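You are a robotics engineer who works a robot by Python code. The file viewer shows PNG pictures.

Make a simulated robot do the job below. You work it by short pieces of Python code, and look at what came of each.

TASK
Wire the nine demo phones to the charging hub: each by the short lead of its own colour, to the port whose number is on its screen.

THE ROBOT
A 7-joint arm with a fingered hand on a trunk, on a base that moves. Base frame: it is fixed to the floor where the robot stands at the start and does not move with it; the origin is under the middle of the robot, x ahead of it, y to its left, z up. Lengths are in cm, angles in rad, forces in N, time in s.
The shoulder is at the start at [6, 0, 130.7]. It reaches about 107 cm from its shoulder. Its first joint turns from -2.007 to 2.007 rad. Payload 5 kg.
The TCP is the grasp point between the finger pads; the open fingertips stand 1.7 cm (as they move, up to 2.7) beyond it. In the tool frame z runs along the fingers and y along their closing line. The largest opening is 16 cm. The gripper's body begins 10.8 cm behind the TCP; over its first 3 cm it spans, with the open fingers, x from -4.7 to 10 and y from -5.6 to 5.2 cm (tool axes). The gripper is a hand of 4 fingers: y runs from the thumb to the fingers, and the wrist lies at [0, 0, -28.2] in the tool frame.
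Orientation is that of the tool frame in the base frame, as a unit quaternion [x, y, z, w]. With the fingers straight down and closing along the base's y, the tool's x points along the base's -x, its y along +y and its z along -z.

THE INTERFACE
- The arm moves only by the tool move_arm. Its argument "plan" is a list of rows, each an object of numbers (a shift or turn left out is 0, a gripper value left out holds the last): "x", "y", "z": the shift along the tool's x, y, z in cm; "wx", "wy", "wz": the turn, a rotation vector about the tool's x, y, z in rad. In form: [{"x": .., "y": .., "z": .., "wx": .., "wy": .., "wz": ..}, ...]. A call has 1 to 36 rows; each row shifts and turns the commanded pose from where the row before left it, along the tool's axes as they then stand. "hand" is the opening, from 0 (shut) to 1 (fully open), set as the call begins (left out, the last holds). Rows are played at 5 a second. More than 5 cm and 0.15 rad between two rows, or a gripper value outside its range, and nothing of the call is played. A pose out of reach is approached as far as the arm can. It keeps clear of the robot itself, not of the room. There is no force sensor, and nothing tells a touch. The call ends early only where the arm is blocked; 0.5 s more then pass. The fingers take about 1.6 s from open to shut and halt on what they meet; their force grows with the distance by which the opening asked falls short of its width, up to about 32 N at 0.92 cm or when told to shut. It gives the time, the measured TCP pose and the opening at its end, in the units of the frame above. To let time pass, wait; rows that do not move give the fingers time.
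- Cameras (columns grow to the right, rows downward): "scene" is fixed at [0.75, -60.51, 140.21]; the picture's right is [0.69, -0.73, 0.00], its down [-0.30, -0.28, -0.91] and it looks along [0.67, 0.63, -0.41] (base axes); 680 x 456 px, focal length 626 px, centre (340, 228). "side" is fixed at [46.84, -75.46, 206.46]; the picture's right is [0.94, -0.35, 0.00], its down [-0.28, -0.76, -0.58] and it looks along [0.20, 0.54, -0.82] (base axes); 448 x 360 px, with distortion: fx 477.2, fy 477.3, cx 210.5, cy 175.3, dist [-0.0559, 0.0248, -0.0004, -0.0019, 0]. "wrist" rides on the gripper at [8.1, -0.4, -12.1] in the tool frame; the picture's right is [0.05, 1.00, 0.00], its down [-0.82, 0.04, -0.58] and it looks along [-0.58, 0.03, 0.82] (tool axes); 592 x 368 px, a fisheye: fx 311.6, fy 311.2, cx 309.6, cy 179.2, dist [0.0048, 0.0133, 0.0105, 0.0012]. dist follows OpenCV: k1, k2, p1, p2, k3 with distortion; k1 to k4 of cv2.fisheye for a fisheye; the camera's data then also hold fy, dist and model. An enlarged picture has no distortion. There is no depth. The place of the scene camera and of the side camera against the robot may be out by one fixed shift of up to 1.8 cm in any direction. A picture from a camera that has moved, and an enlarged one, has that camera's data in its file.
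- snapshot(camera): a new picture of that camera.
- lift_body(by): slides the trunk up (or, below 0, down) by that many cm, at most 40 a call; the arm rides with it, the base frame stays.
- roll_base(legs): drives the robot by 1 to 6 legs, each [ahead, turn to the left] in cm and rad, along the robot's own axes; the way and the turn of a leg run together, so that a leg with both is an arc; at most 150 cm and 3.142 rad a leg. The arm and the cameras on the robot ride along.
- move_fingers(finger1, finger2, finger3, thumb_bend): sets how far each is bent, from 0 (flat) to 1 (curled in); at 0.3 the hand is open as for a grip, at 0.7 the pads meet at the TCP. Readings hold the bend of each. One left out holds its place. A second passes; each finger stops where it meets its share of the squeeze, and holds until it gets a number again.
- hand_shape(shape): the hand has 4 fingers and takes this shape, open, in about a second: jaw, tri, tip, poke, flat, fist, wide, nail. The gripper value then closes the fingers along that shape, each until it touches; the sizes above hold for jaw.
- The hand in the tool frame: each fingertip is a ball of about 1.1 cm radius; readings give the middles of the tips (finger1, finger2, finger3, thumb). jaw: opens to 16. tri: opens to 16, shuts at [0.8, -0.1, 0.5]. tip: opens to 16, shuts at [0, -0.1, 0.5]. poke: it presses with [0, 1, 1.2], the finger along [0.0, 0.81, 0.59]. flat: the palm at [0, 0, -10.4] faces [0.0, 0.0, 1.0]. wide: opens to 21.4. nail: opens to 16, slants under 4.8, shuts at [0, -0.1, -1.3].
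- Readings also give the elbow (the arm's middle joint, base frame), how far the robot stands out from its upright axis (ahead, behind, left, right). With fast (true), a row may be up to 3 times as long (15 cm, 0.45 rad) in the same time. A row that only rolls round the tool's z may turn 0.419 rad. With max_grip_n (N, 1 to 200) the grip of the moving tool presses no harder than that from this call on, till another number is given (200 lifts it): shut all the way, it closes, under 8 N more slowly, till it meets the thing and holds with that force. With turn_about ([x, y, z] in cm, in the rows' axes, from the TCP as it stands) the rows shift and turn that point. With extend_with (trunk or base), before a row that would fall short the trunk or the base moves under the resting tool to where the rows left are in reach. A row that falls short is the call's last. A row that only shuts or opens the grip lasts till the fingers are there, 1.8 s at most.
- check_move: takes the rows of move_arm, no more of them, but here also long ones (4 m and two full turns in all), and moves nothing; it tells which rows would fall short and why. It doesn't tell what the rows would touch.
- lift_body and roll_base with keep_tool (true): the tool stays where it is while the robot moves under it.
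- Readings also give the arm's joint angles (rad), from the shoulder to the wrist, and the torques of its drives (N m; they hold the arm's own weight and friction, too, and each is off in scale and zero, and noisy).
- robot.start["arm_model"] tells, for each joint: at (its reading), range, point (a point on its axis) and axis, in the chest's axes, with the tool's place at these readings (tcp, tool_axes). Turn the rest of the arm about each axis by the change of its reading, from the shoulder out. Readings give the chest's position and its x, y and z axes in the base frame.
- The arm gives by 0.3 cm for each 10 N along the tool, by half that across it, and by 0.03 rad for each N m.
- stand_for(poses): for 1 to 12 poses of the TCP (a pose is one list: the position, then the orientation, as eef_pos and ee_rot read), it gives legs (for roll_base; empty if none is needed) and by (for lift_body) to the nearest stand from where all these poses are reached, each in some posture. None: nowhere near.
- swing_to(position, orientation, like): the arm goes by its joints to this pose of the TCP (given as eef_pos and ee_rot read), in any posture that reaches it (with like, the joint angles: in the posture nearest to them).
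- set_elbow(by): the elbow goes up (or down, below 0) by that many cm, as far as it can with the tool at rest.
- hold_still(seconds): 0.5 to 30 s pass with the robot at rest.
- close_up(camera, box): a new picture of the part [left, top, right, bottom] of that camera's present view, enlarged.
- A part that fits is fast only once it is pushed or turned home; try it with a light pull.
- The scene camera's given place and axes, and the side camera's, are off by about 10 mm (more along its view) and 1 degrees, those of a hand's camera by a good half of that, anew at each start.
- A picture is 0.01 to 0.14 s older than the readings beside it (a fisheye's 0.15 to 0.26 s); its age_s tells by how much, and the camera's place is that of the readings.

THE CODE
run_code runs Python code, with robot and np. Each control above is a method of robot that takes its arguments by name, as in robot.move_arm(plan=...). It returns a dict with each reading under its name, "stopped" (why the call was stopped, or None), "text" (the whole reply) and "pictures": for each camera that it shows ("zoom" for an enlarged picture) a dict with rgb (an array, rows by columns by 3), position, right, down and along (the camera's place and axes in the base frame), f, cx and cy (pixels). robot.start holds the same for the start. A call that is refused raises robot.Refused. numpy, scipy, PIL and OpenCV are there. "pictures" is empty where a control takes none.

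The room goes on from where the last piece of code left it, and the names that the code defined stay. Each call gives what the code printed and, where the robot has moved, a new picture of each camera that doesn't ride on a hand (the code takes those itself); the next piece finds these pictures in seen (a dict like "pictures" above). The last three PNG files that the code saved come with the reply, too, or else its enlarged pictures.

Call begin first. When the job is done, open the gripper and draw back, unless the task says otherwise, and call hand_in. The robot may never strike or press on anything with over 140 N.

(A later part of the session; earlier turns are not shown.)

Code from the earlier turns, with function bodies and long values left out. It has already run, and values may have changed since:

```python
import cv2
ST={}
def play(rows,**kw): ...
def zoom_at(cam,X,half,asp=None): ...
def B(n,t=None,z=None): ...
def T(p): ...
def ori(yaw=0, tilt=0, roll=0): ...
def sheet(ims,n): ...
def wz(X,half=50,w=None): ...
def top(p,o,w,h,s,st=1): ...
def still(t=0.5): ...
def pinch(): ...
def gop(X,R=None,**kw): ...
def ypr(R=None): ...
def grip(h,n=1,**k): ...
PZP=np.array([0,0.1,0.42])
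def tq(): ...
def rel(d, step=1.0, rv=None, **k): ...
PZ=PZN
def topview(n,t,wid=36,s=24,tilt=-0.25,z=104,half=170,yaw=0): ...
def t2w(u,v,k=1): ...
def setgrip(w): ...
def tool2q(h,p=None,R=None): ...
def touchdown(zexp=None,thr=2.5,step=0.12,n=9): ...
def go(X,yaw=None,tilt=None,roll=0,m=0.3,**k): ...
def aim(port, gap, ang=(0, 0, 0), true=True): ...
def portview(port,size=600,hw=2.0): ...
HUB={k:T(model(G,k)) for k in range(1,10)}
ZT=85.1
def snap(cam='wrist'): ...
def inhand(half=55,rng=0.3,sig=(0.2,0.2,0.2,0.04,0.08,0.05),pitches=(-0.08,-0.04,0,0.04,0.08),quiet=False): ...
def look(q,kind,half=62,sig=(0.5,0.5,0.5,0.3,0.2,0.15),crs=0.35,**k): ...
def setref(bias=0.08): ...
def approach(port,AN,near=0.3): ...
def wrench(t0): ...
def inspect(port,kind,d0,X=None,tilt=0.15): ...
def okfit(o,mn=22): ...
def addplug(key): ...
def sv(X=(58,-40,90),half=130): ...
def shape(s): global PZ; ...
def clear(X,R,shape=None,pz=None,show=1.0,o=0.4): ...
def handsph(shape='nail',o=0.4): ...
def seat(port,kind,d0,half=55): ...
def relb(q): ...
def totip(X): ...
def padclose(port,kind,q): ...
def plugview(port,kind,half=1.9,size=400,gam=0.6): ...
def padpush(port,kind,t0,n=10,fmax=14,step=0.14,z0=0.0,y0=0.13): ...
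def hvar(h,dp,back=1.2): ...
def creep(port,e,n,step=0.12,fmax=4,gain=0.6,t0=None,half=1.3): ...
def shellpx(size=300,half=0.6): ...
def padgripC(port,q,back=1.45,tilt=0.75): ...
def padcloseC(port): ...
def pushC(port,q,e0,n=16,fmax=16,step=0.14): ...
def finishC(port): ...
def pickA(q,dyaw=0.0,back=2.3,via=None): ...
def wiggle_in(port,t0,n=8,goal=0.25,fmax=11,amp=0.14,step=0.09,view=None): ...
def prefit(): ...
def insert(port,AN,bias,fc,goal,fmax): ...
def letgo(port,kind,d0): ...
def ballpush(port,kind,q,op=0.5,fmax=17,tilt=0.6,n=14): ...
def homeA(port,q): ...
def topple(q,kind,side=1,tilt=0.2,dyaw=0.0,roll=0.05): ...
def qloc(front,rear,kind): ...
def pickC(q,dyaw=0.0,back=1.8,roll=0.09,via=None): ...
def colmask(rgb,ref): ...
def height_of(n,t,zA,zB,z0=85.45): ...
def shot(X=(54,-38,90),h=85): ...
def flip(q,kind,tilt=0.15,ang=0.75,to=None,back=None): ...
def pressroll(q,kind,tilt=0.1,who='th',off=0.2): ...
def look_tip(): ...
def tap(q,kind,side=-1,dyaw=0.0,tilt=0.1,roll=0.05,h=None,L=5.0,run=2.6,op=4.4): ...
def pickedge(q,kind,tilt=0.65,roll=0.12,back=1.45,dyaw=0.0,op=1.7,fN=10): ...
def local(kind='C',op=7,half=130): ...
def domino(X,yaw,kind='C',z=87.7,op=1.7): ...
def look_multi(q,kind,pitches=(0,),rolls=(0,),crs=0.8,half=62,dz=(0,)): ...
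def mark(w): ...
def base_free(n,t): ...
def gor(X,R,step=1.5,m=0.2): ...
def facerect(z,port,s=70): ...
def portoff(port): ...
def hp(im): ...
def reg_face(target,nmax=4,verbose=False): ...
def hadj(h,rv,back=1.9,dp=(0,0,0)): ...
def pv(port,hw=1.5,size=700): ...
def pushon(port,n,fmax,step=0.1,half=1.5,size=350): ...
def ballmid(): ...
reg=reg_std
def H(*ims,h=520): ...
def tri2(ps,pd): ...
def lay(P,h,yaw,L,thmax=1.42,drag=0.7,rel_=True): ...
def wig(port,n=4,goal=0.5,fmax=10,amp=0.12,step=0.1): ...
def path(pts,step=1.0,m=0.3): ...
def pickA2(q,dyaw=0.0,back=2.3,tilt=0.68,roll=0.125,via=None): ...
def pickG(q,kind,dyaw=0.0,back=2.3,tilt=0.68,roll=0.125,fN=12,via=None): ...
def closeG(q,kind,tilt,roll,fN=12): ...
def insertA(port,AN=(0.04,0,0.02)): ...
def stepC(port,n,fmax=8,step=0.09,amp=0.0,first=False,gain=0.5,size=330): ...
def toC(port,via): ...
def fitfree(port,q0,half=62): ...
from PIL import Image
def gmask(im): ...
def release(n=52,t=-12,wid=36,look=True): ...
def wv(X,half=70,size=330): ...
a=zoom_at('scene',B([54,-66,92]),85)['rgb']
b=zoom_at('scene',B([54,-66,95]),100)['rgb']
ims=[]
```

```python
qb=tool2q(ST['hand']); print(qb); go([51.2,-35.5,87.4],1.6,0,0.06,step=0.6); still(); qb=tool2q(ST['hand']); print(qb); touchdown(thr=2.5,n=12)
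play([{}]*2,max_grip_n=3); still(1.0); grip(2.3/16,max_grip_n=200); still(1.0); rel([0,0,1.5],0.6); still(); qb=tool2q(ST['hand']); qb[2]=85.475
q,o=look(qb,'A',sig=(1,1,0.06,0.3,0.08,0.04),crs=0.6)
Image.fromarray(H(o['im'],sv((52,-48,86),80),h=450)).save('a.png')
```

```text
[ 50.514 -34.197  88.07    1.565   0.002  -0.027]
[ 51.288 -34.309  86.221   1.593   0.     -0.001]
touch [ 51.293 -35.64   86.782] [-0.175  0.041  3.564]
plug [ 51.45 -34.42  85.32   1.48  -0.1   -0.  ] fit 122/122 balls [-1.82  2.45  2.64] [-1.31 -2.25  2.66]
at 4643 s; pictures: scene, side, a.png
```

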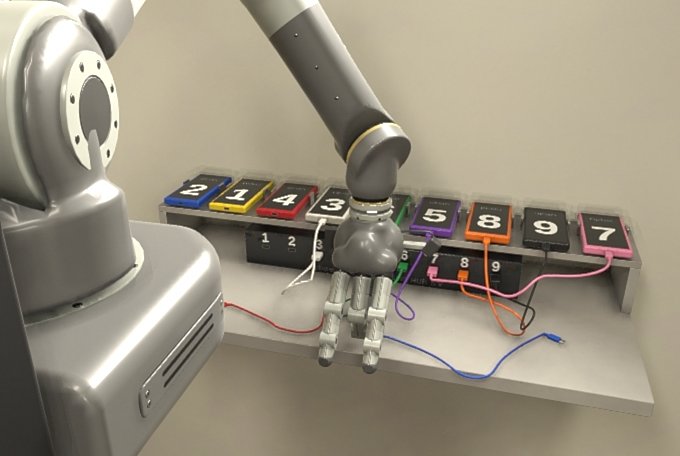

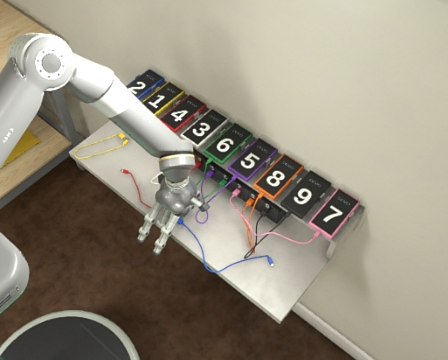

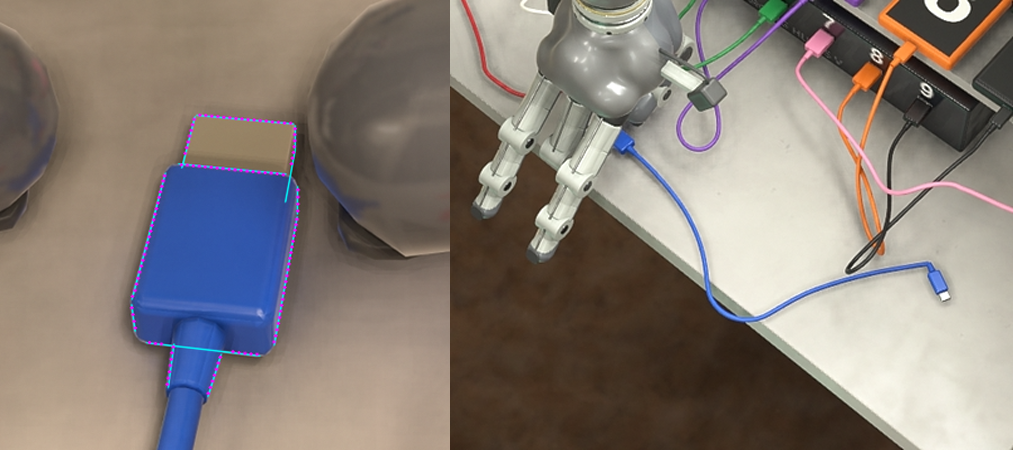

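```python
q,ims=pickG(q,'A',0.0,2.2,0.66,0.13,via=[51.2,-36.5,90.5])
Image.fromarray(H(*ims,sv((54,-38,87),50),h=420)).save('a.png'); print(ST['r']['joint angles'])
```

```text
plug [ 51.3  -34.41  85.21   1.49  -0.1    0.  ] fit 94/101 balls [-2.81  2.2   3.91] [-2.89 -2.52  3.77]
[]
plug [ 51.48 -34.31  85.34   1.47  -0.11  -0.  ] fit 45/48 balls [-2.6   2.15  1.63] [-2.66 -2.56  1.19]
plug [ 51.5  -34.35  85.33   1.48  -0.11  -0.  ] fit 44/49 balls [-2.37  2.34  1.64] [-2.45 -2.37  1.21]
touch [ 51.073 -36.307  86.629] [1.213 0.494 3.2  ]
plug [ 51.5  -34.32  85.36   1.49  -0.09   0.  ] fit 46/51 balls [-2.15  2.33  1.23] [-2.34 -2.31  0.86]
err [ 0.05 -0.07  0.  ]
[0.374, 1.22, -0.234, 1.463, -1.876, -1.316, -0.66]
at 4654 s; pictures: scene, side, a.png
```

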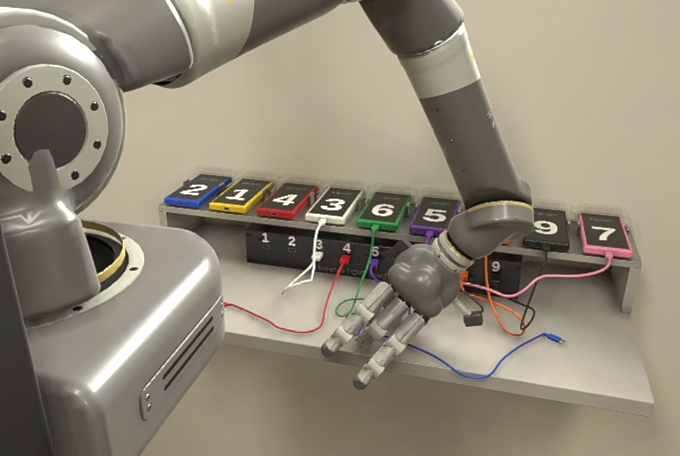

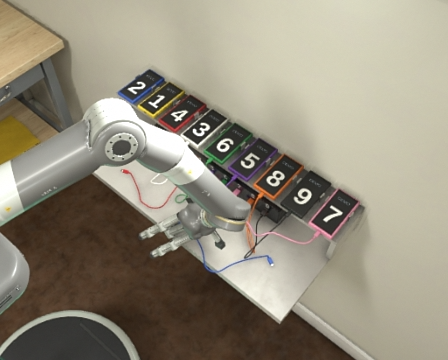

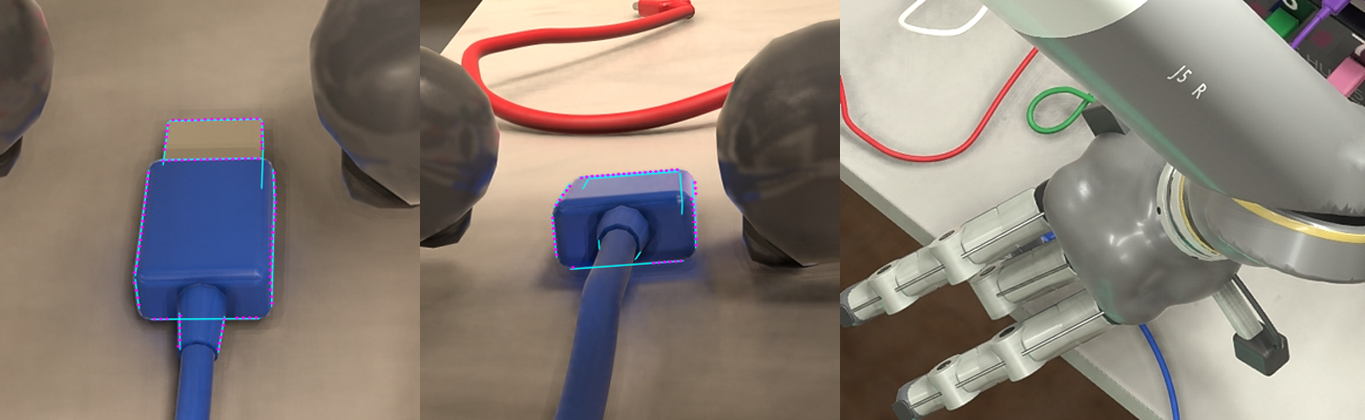

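```python
im=closeG(q,'A',0.7,0.13,fN=12); okfit(ST['o']); port=HUB[2]; play([{}],max_grip_n=22)
go([49,-35,93],1.45,0.66,0.1,step=1.0,astep=0.06,m=None); go([47.5,-26,95],1.4,0.62,0.08,step=1.2,astep=0.06); still(); a=zoom_at('scene',B([52,-45,90]),140)['rgb']
go([48,-15,95],1.0,0.62,0.08,step=1.2,astep=0.06); go([54,-12,93.5],0.4,0.63,0.08,step=1.0,astep=0.06); go([61,-12.4,90.3],0.03,0.65,0.08,step=1.0,astep=0.06); still(); print(ST['r']['joint angles'])
b=prefit(); setref(0.0)
Image.fromarray(H(im,b,h=450)).save('a.png'); Image.fromarray(H(a,zoom_at('scene',B([55,-27,90]),120)['rgb'],h=456)).save('b.png')
```

```text
nail 0.58 [0.25, 0.73, 0.25, 0.58] [[2.97, 9.62, 0.37], [0.02, 1.22, -1.09], [-2.97, 9.74, 0.3], [-0.08, -1.83, -1.37]]
in hand: tilt 0.631 yaw -0.026 roll -0.082 pos [-1.008 -0.263  1.048] fit 56 53 0.0019 balls [-2.13  1.33  1.23] [-2.13 -1.73  1.27]
[-0.297, 0.96, -0.122, 2.005, 0.11, -0.545, -1.115]
fingers 13.18 [0.0, 0.73, 0.01, 0.59] [[2.98, 12.57, -1.56], [0.02, 1.22, -1.09], [-3.01, 12.62, -1.57], [-0.08, -1.83, -1.37]]
in hand: tilt 0.600 yaw -0.019 roll -0.058 pos [-0.95  -0.268  0.919] fit 60 56 0.0018 balls [-1.96  1.38  1.19] [-1.98 -1.68  1.3 ]
at 4673 s; pictures: scene, side, a.png, b.png
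```

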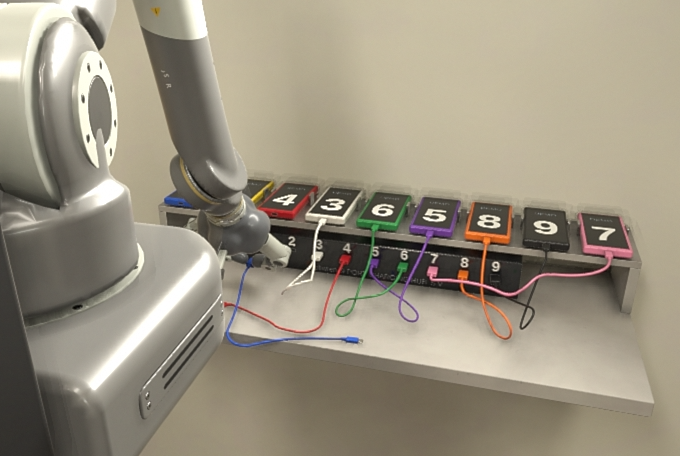

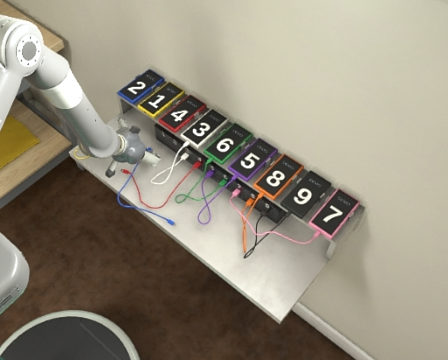

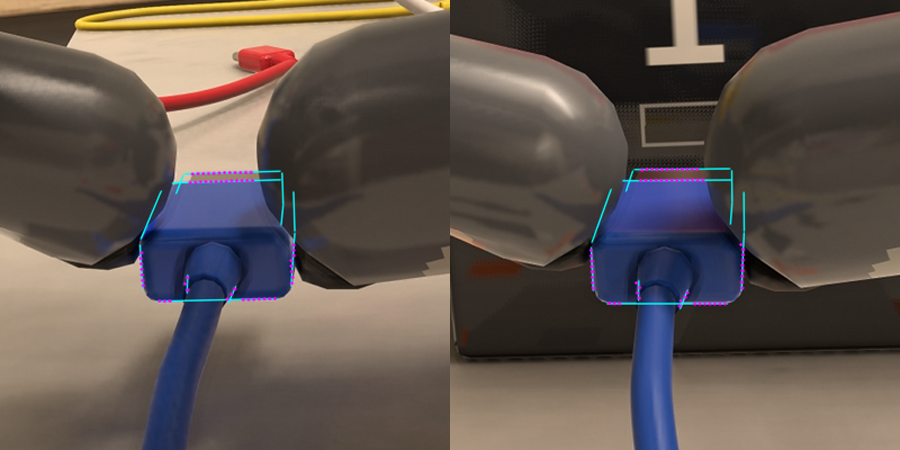

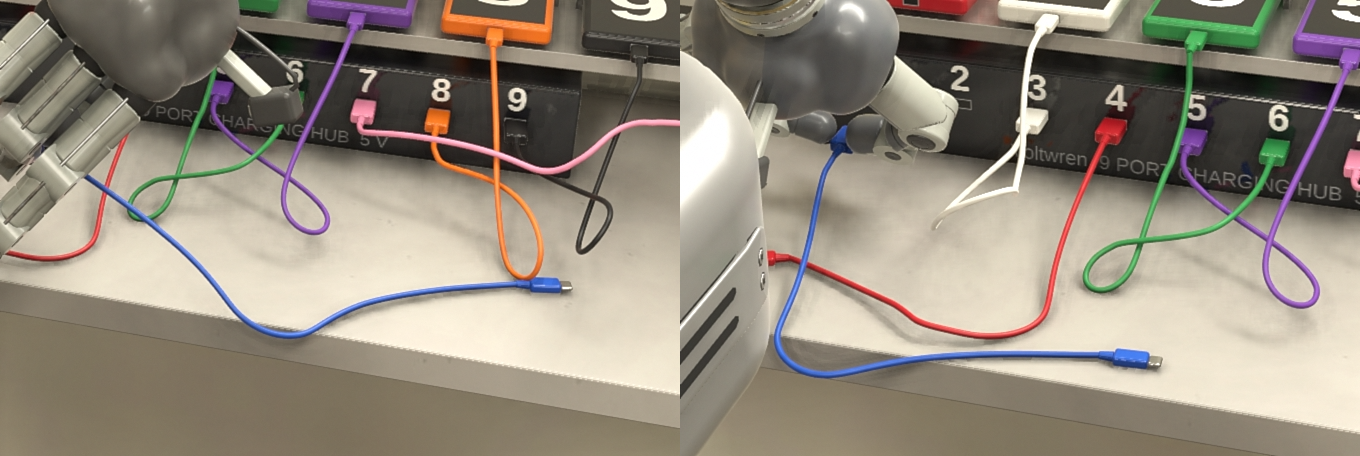

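```python
setref(0.15)
for AN in [(0.035,0,0.01),(0.05,0,0.02)]:
    p1,R1=aim(port,-0.35,ang=AN); print(ypr(R1),clear(T(p1+R1@PZ),R1,o=0.1,show=1.0))
AN=(0.045,0,0.01); p,R=aim(port,1.5,ang=AN); Xe=T(p+R@PZ)
gop(Xe+[-0.2,4.5,0.0],R,step=1.0); still(); t0=tq(); gop(Xe,R,step=0.5); still(); print(wrench(t0).round(1),ST['r']['joint angles'])
e=approach(port,AN,near=0.35); b=portview(port,size=560,hw=1.7)
Image.fromarray(H(b,zoom_at('scene',B([62,-21,91]),55)['rgb'],h=560)).save('a.png')
```

```text
[0.054 0.602 0.068] [('th', 'A3', -0.1), ('f3', 'shelf', 0.52), ('f3', 'phones', 0.83)]
[0.069 0.602 0.078] [('th', 'A3', -0.15), ('f3', 'shelf', 0.69), ('f3', 'phones', 0.93)]
[-0.9 -0.   0.9 -0.2 -0.3 -0.1] [-0.127, 0.976, -0.073, 1.892, -0.12, -0.394, -1.147]
tip [-1.52  0.1  -0.1 ] ang [0.04 0.   0.01] | out 1.62 tilt 0.600 fit 0/0 reg 2 0.001
hand [0.064 0.602 0.068] [('th', 'A3', 0.28)]
tip [-0.89  0.01 -0.03] ang [0.05 0.   0.02] | out 1.62 tilt 0.600 fit 0/0 reg 2 0.001
tip [-0.34 -0.02  0.03] ang [0.05 0.   0.02] | out 1.62 tilt 0.600 fit 0/0 reg 2 0.000
at 4680 s; pictures: scene, side, a.png
```

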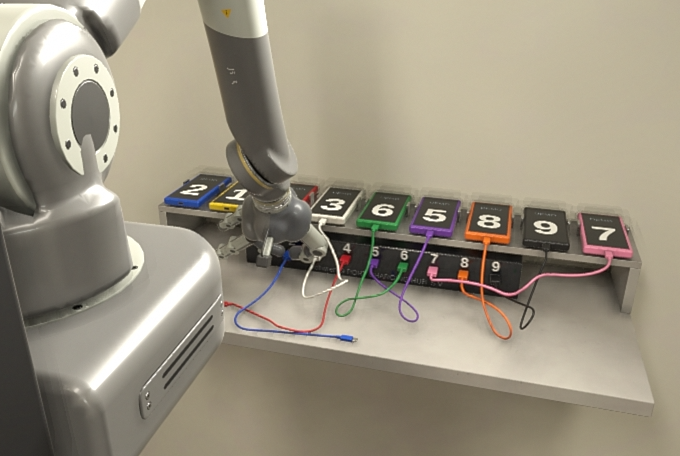

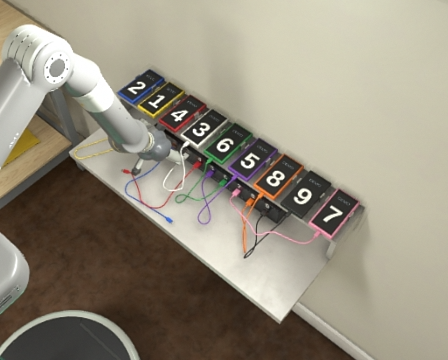

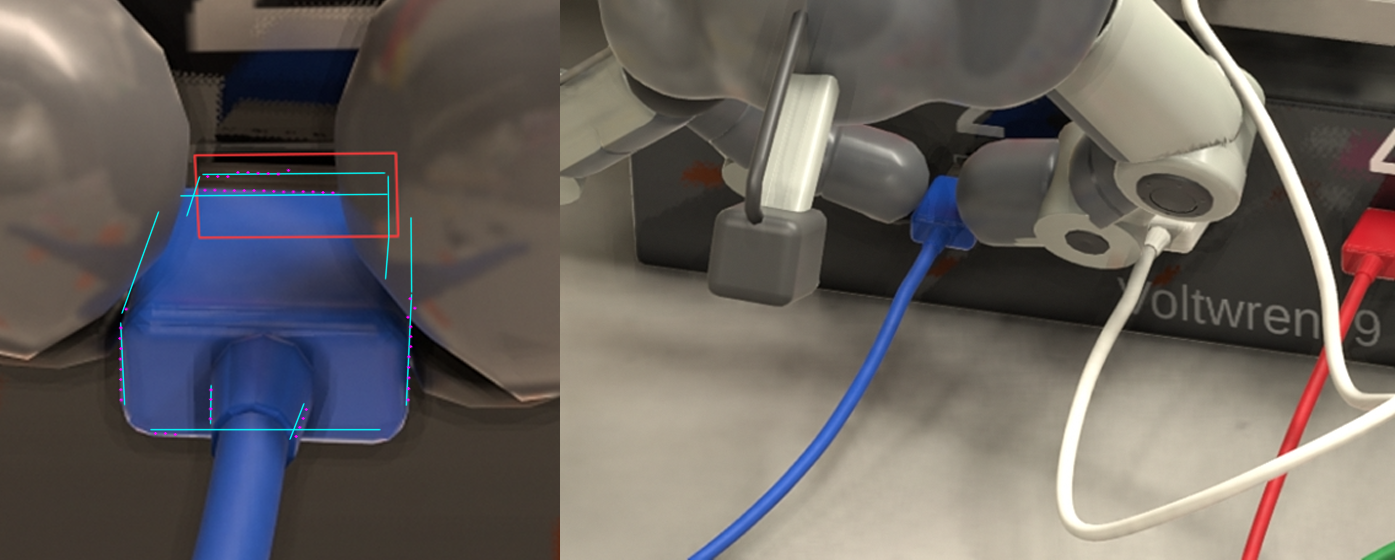

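```python
rel([-0.6,0,0]); still(); q_,o=inhand(rng=0.15,pitches=(0,0.03)); setref(0.08); reg(port,verbose=True); AN=(0.045,0,0.02)
e=approach(port,AN,near=0.35); b=portview(port,size=560,hw=1.7); reg(port,verbose=True)
Image.fromarray(H(o['im'],b,snap()['rgb'][::-1,::-1],h=500)).save('a.png')
```

```text
in hand: tilt 0.568 yaw -0.013 roll -0.037 pos [-0.955 -0.26   0.882] fit 60 59 0.0035 balls [-1.9   1.41  1.19] [-1.93 -1.65  1.37]
reg [('d', 2), 'red'] d [-0.093  0.023 -0.158] [-0.113 -0.014  0.024] rms 0.001054716495964802
tip [-0.95 -0.02  0.06] ang [0.05 0.03 0.04] | out 1.50 tilt 0.568 fit 0/0 reg 2 0.001
hand [0.058 0.568 0.057] [('th', 'A3', 0.27)]
tip [-0.88  0.07  0.05] ang [0.05 0.   0.02] | out 1.50 tilt 0.568 fit 0/0 reg 2 0.000
tip [-0.32 -0.03  0.05] ang [0.04 0.   0.02] | out 1.50 tilt 0.568 fit 0/0 reg 2 0.001
reg [('d', 2), 'red'] d [-0.094  0.034 -0.109] [ 0.124  0.016 -0.001] rms 0.0013036126282356508
at 4684 s; pictures: scene, side, a.png
```

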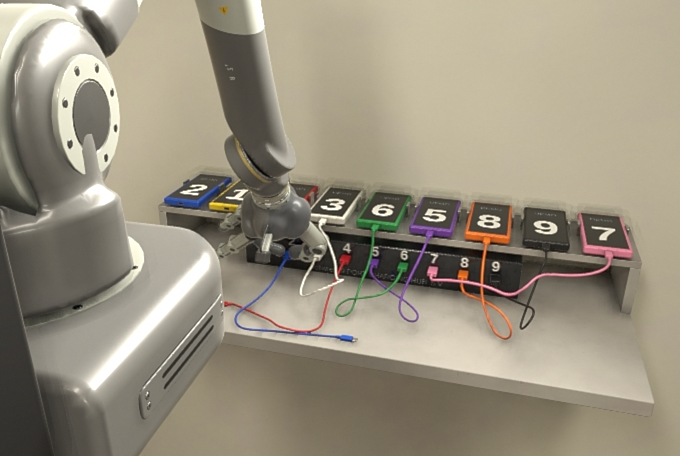

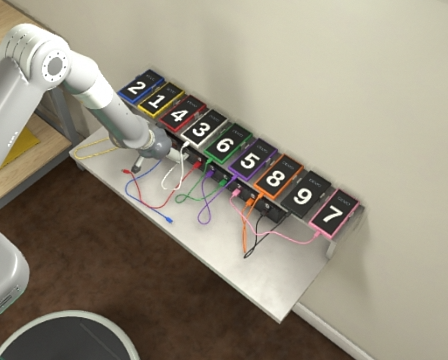

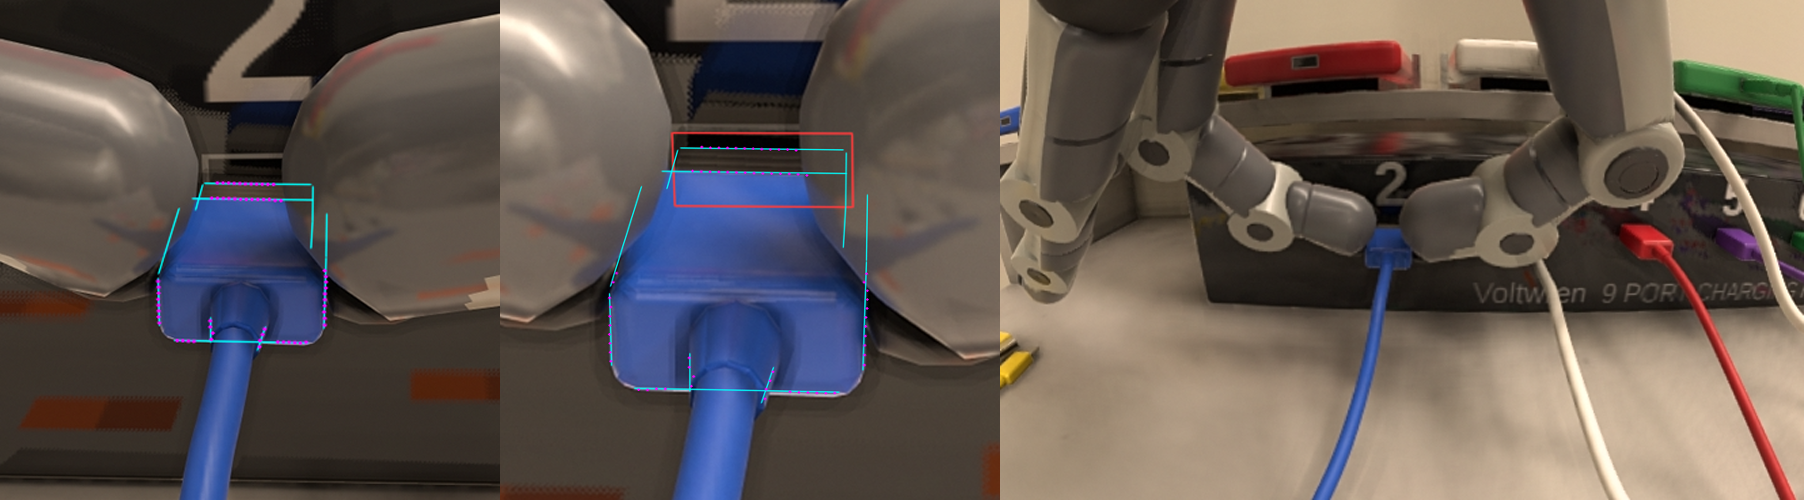

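```python
e,ims=creep(port,e,8,step=0.12,fmax=5,half=1.5); q,o=seat(port,'A',0.2); print(relb(q))
Image.fromarray(sheet(ims+[cv2.resize(o['im'],(280,280))],5)).save('a.png')
```

```text
F [ 0.2  0.  -0.1] Mz -0.10 tip [-0.2  -0.    0.03] reg 2 0.001
F [0.1 0.9 0.6] Mz -0.23 tip [-0.08 -0.04  0.03] reg 2 0.001
F [-3.  -0.4  0.8] Mz -0.12 tip [-0.04 -0.04  0.03] reg 2 0.001
F [-3.5 -0.2  1.5] Mz -0.24 tip [ 0.01 -0.01 -0.02] reg 2 0.001
F [-3.  -0.5  1.2] Mz -0.09 tip [ 0.09  0.01 -0.07] reg 2 0.001
F [-6.7  0.5  1.7] Mz -0.30 tip [ 0.16 -0.   -0.06] reg 2 0.001
gap to face 0.69 (in 0.21) ang [0.03 0.05 0.02] fit 38/41
[array([-1.99,  1.39,  1.27]), array([-1.96, -1.67,  1.45])]
at 4690 s; pictures: scene, side, a.png
```

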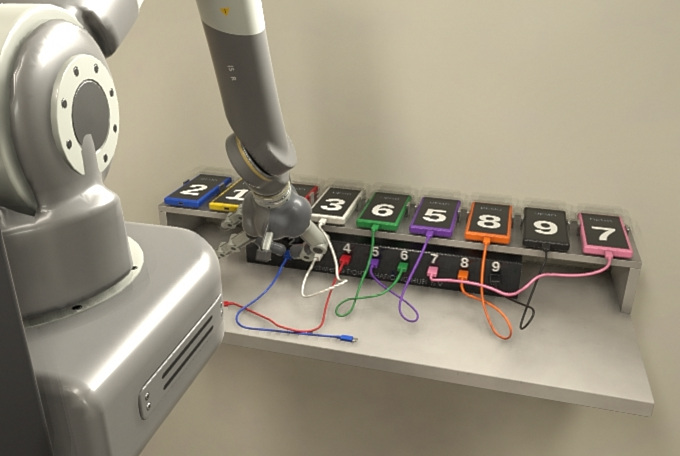

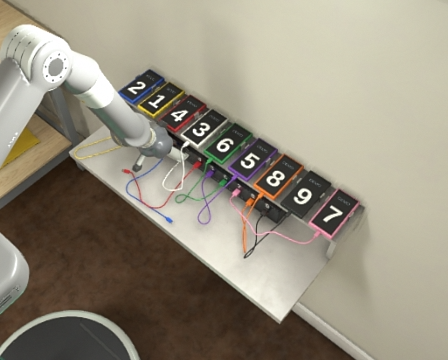

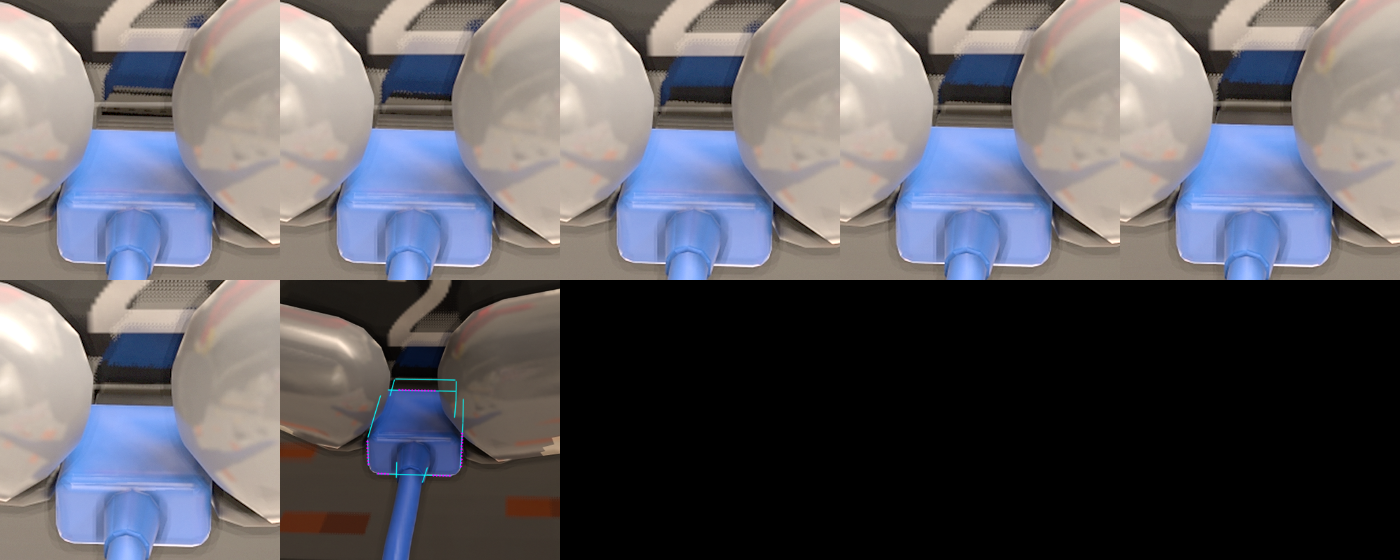

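```python
rel([0,0,0.04]); still(); ims=wig(port,5,0.36,9); q,o=seat(port,'A',0.35); print(relb(q))
Image.fromarray(sheet(ims+[cv2.resize(o['im'],(280,280))],3)).save('a.png')
```

```text
[-8.7  0.5  1.8] Mz -0.21 [ 0.25 -0.01 -0.06]
[-3.9  1.  -0.1] Mz -0.32 [ 0.54 -0.03  0.02]
gap to face 0.55 (in 0.35) ang [0.03 0.02 0.02] fit 41/41
[array([-1.75,  1.39,  1.27]), array([-1.76, -1.54,  1.46])]
at 4694 s; pictures: scene, side, a.png
```

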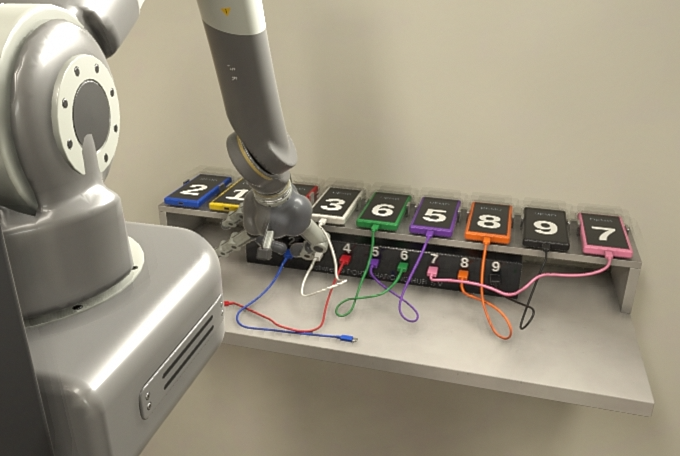

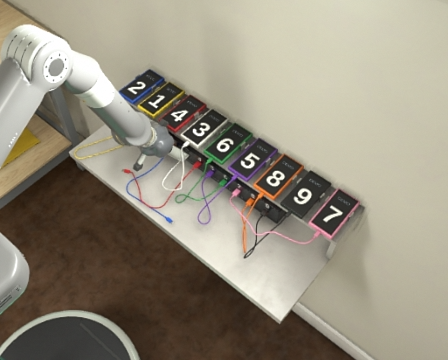

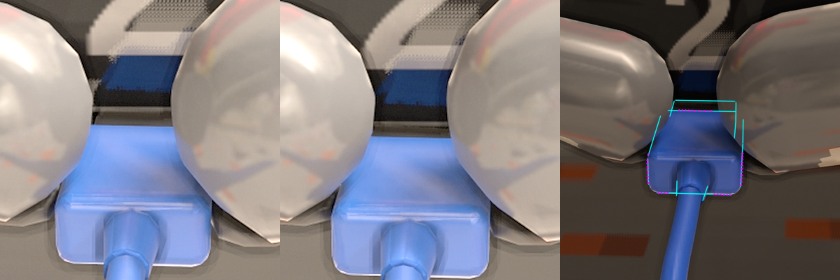

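```python
def homeA2(port,q):
    ST['yaw']=0; rel([-1.5,4,1],1); go([57,port[1]+5,104],0,0.45,0,step=2.5); shape('tip'); setgrip(2.2)
    go(port+[-6,4.0,4.5],0.03,0.6,0.04,step=2); go(port+[-4.6,4.0,2.0],0.03,0.6,0.04,step=1); go(port+[-4.6,0.2,2.0],0.03,0.6,0.04,step=0.7); still(); q2,o=seat(port,'A',q[0]+0.9-port[0])
    if o['good']>30 and abs(q2[0]-q[0])<0.2: q=q2
    ims=ballpush(port,'A',q); grip(2.2/16,max_grip_n=200); rel([-1.2,0,0.3],0.5); rel([-0.5,0,1.8],1); rel([-0.5,4,0.5],1); still()
    im=inspect(port,'A',0.88,X=port+[-7.0,2.0,5.5]); return sheet(ims+[cv2.resize(im[:,:400],(280,280)),cv2.resize(im[:,400:],(280,280))],4)
q,o=letgo(port,'A',0.35); okfit(o); assert q[0]+0.9-port[0]>0.2 and abs(q[4])<0.12
im=homeA2(port,q); Image.fromarray(im).save('a.png'); print(ST['r']['joint angles'])
```

```text
unloaded [-1.9 -2.5 -0.4  0.3  0.3  0.1]
gap to face 0.57 (in 0.33) ang [0.02 0.   0.02] fit 68/68
tip 16.01 [0.02, 0.3, 0.01, 0.3] [[2.99, 12.31, -1.34], [0.02, 9.06, 0.76], [-3.0, 12.52, -1.47], [-0.06, -9.32, 0.35]]
gap to face 0.58 (in 0.32) ang [0.03 0.01 0.04] fit 55/55
[] []
tip 0.41 [0.2, 0.7, 0.16, 0.69] [[2.99, 10.25, 0.08], [-0.03, 1.1, 0.49], [-3.0, 10.81, -0.16], [0.04, -1.3, 0.39]]
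start [-4.08 -0.1   0.03]
F [ 0.7  0.4 -1.2] [-3.91 -0.11  0.04] 0.001
F [-0.9 -0.  -0.2] [-3.77 -0.15  0.05] 0.002
F [-3.8 -0.1 -0.9] [-3.7  -0.1   0.04] 0.002
F [-5.4 -0.2 -1.2] [-3.67 -0.12  0.01] 0.001
F [-7.8 -0.1 -1.5] [-3.57 -0.11 -0.04] 0.002
F [-9.1 -0.4 -1.6] [-3.55 -0.12 -0.01] 0.002
F [-11.   -1.2  -1. ] [-3.46 -0.09  0.01] 0.003
F [-8.3 -1.  -0.7] [-3.12 -0.05 -0.03] 0.002
F [-10.6  -1.6  -0.7] [-3.09 -0.08  0.01] 0.004
F [-12.   -3.5  -2.7] [-3.07 -0.06  0.03] 0.003
F [-15.8  -4.1  -1.6] [-3.02 -0.03  0.  ] 0.004
F [-19.6  -3.1  -1.5] [-2.99 -0.02 -0.01] 0.006
gap to face 0.00 (in 0.90) ang [0.   0.01 0.03] fit 64/64
[-0.061, 0.864, 0.082, 1.672, -0.316, 0.538, -1.415]
at 4738 s; pictures: scene, side, a.png
```

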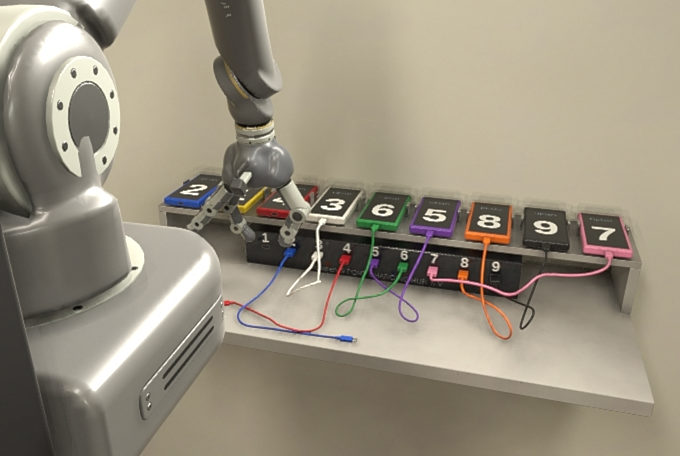

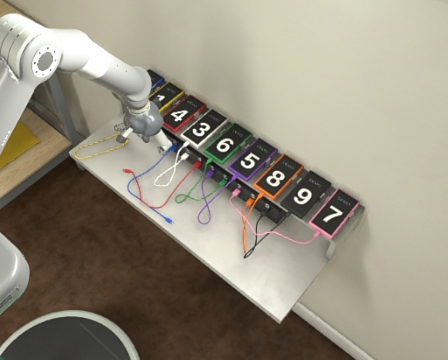

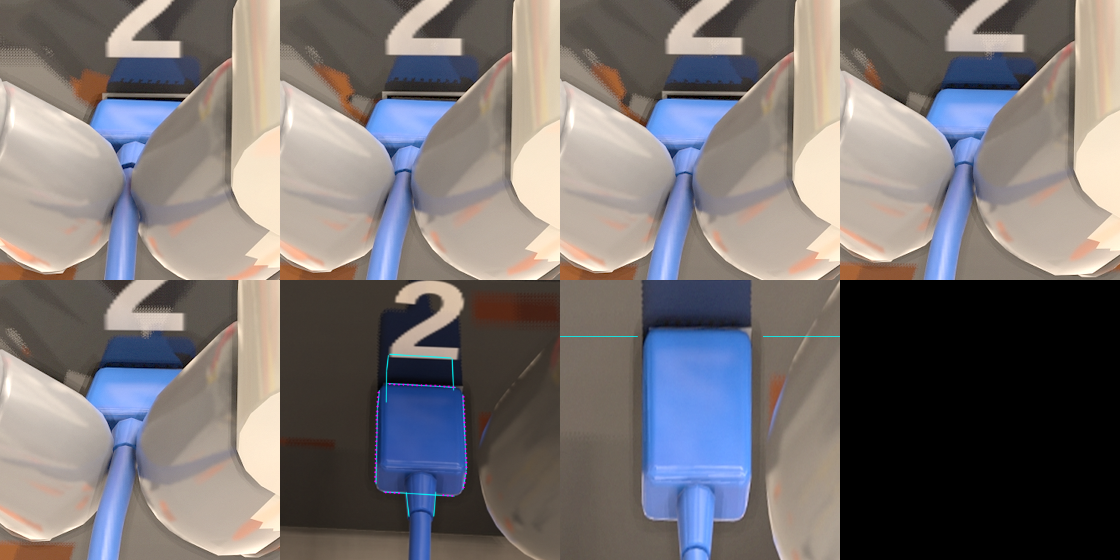

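```python
addplug(2); go([55,-13,104],0,0.0,0,step=2.5); shape('nail'); setgrip(14); im=topview(52,-14,44,26,z=106,half=190); ST['yaw']=0
Image.fromarray(im).save('a.png'); print(ST['r']['joint angles'])
Image.fromarray(H(zoom_at('scene',B([55,-20,88]),85)['rgb'],sv((55,-16,87),65),h=480)).save('b.png')
```

```text
nail 15.95 [0.02, 0.3, 0.02, 0.3] [[3.05, 12.38, -1.44], [0.05, 9.16, 0.68], [-2.95, 12.49, -1.41], [-0.01, -9.29, 0.43]]
[-0.045, 0.712, 0.131, 1.656, -0.375, 1.203, -1.693]
at 4746 s; pictures: scene, side, a.png, b.png
```

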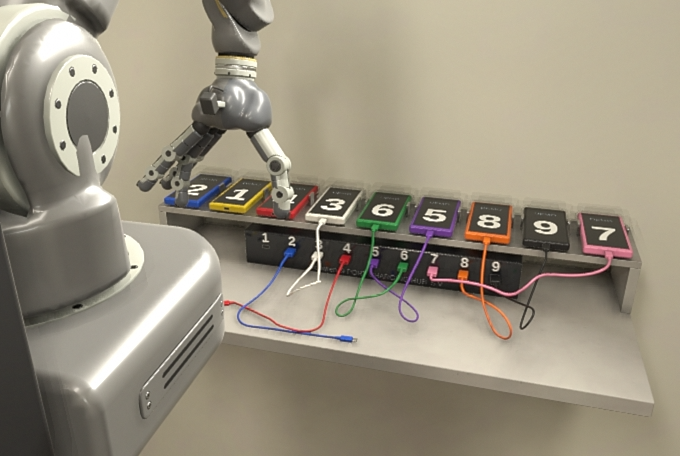

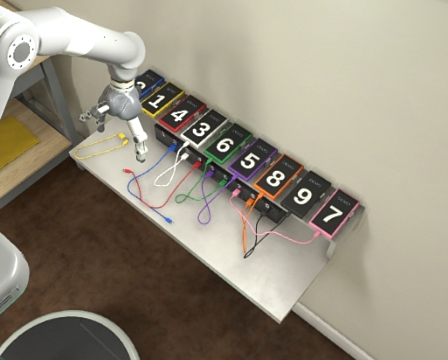

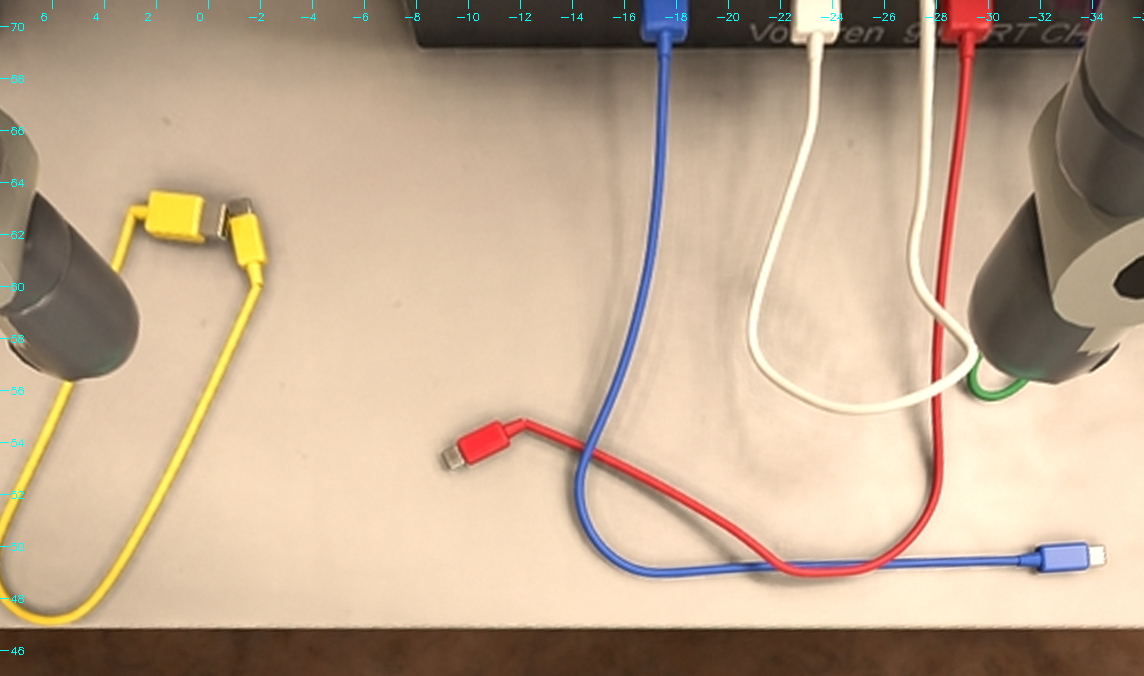

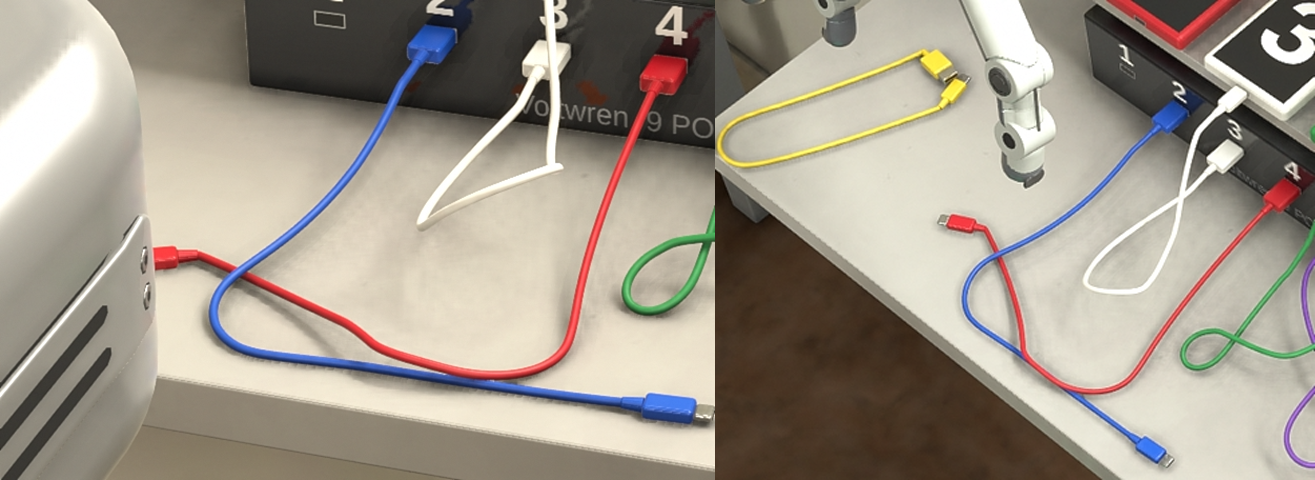

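```python
a=t2w(444,462); b=t2w(527,423); print(a,b); setgrip(6); shape('poke'); print(PZP)
for nm,s in handsph('poke',0.3).items(): print(nm,np.array(s)[::4].round(1).tolist())
print(ST['r']['tips'] if 'tips' in ST['r'] else [k for k in ST['r']])
R=ori(0,0,0); X=np.array([51.3,-9.2,ZT+1.3]); print(clear(X,R,show=1.0))
go([51.3,-9.2,92],0,0,0,step=3); still(); z=wz([54,-10,85.4],110); Image.fromarray(H(top(z,[54,-11,85.4],12,12,40,1),z['rgb'][::-1,::-1],h=480)).save('a.png')
```

```text
[53.231 -9.077] [ 54.731 -12.269]
poke 0.0 [0.81, 0.81, 0.81, 0.35] [[2.98, 1.38, -3.92], [-0.03, 1.38, -3.93], [-2.98, 1.41, -3.97], [0.08, -0.03, 0.38]]
[0.   0.1  0.42]
th [[0.0, 0.1, 0.4, 1.3], [0.0, -1.9, -1.4, 1.4], [0.0, -3.7, -5.2, 1.7], [0.0, -3.9, -10.1, 1.5]]
f1 [[3.0, 1.4, -4.0, 1.2], [3.0, 4.0, -3.8, 1.2], [3.0, 7.2, -6.6, 1.4], [3.0, 4.3, -10.1, 1.3]]
f2 [[0.0, 1.4, -4.0, 1.2], [0.0, 4.0, -3.8, 1.2], [0.0, 7.2, -6.6, 1.4], [0.0, 4.3, -10.1, 1.3]]
f3 [[-3.0, 1.4, -4.0, 1.2], [-3.0, 4.0, -3.8, 1.2], [-3.0, 7.2, -6.6, 1.4], [-3.0, 4.3, -10.1, 1.3]]
palm [[-2.3, -3.1, -13.3, 2.5], [-2.3, 2.8, -13.3, 2.5], [0.0, 0.0, -13.3, 2.5], [2.3, -3.1, -13.3, 2.5], [2.3, 2.8, -13.3, 2.5], [0.0, 0.0, -29.0, 4.6]]
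cam [[9.0, -0.5, -12.6, 2.6]]
['stopped', 'text', 'clock', 'eef_pos', 'ee_rot', 'gripper_width', 'shape', 'bend', 'fingertips', 'joint angles', 'joint torques', 'elbow', 'trunk travel left (down, up)', 'robot x, y, heading', 'stands out', 'chest position', 'chest axes', 'pictures']
[('th', 'table', -0.0)]
at 4753 s; pictures: scene, side, a.png
```

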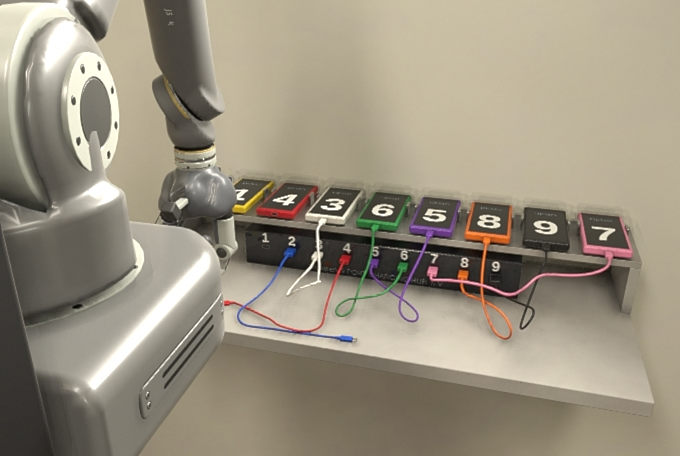

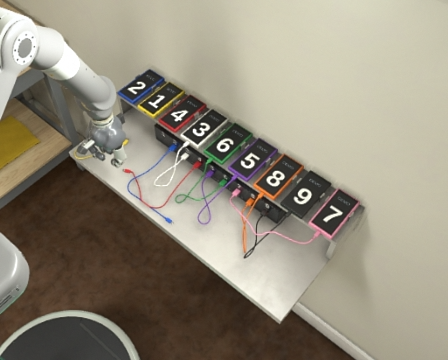

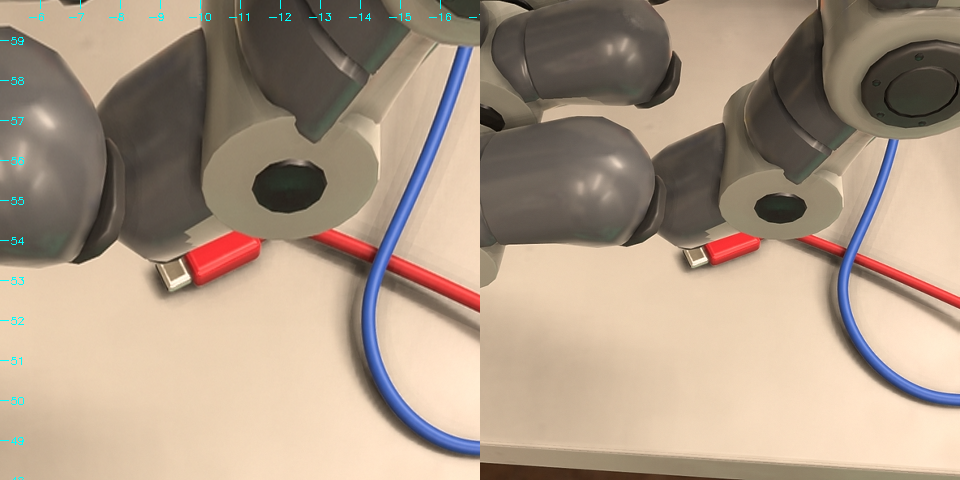

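```python
R=ori(0,0,0); gop([51.2,-10.0,87.5],R,step=1.2); still(); rel(np.array([51.2,-10.0,87.2])-pinch()); still(); touchdown(thr=2.5,n=12); zt=pinch()[2]; rel([0,0,0.22]); still(); print(pinch())
zc=pinch()[2]; path([[53.0,-9.8,zc],[54.2,-9.7,zc]],0.3,m=-1); still(); rel([-1.0,0,0.3],0.4); rel([-3.5,0,4],1.2); still()
z=wz([54,-10,85.4],110); Image.fromarray(top(z,[54,-11,85.4],12,12,40,1)).save('a.png')
```

```text
touch [51.242 -9.971 86.48 ] [-0.393 -0.889  5.759]
[51.247 -9.94  86.5  ]
at 4771 s; pictures: scene, side, a.png
```

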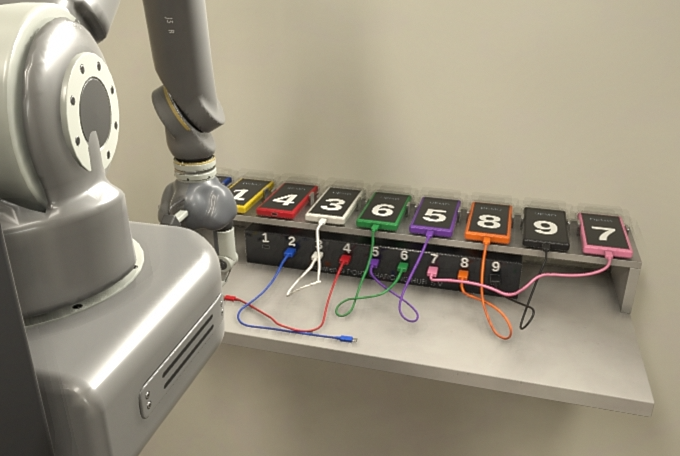

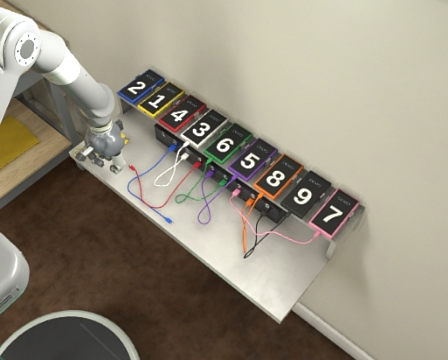

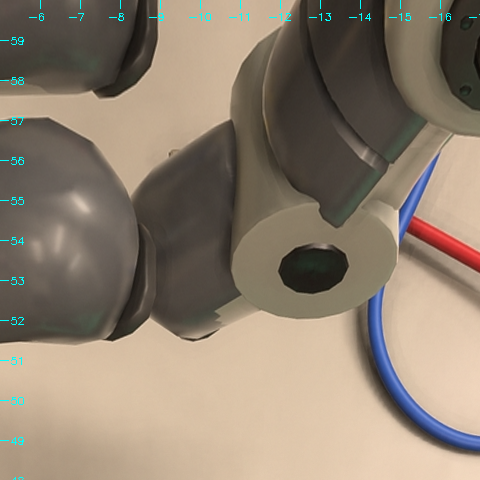

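```python
go([55,-10,99],0,0,0,step=2.5); still(); z=wz([55,-10,85.4],90); ST['loc']=([55,-11,85.39],10,10,40); Image.fromarray(top(z,[55,-11,85.39],10,10,40,1)).save('a.png')
```

```text
at 4773 s; pictures: scene, side, a.png
```

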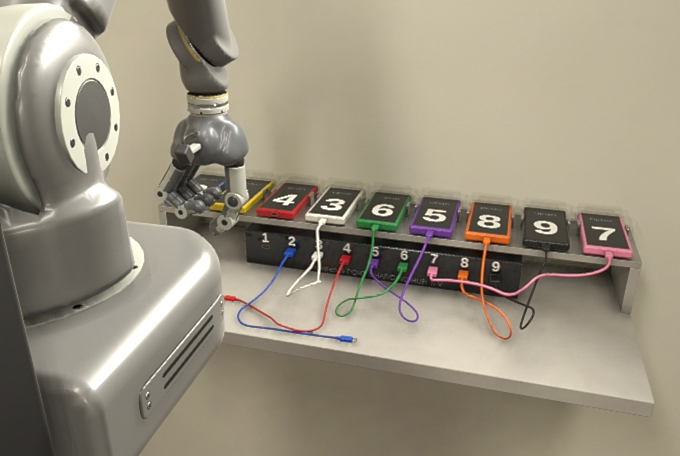

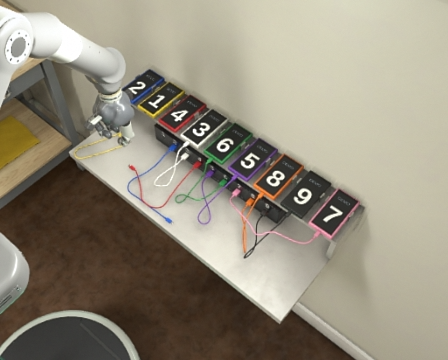

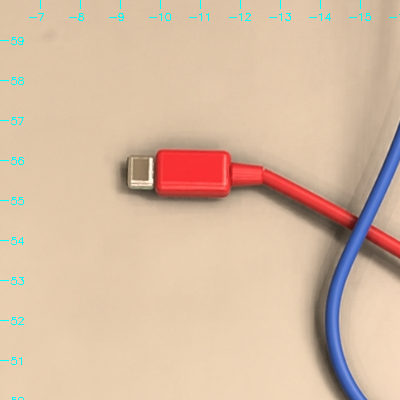

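```python
def pokepath(pts,yaw=0,back=None):
    R=ori(yaw,0,0); p0=np.array([pts[0][0],pts[0][1],87.3]); go(p0+[0,0,4],yaw,0,0,step=2.5); gop(p0,R,step=1.2); still(); rel(p0-[0,0,0.2]-pinch()); still(); touchdown(thr=2.5,n=12); rel([0,0,0.25]); still(); zc=pinch()[2]
    path([[p[0],p[1],zc] for p in pts[1:]],0.3,m=-1); still(); d=np.array(pts[-2])-np.array(pts[-1]); d=d/np.linalg.norm(d); rel([d[0]*0.8,d[1]*0.8,0.3],0.4); rel([0,0,4],1.2); still()
pokepath([(53.5,-9.7),(55.3,-9.65),(56.4,-9.8)])
go([56,-10,99],0,0,0,step=2.5); still(); z=wz([56,-10,85.4],90); ST['loc']=([56,-11,85.39],10,10,40); a=top(z,[56,-11,85.39],10,10,40,1); Lr=ST['loc']
go([61,1,101],0,0,0,step=2.5); still(); z=wz([62,1,85.4],100); b=top(z,[62,1,85.5],10,10,40,1)
Image.fromarray(H(a,b,h=400)).save('a.png')
```

```text
touch [53.615 -9.762 86.429] [-0.565 -0.867  5.227]
at 4794 s; pictures: scene, side, a.png
```

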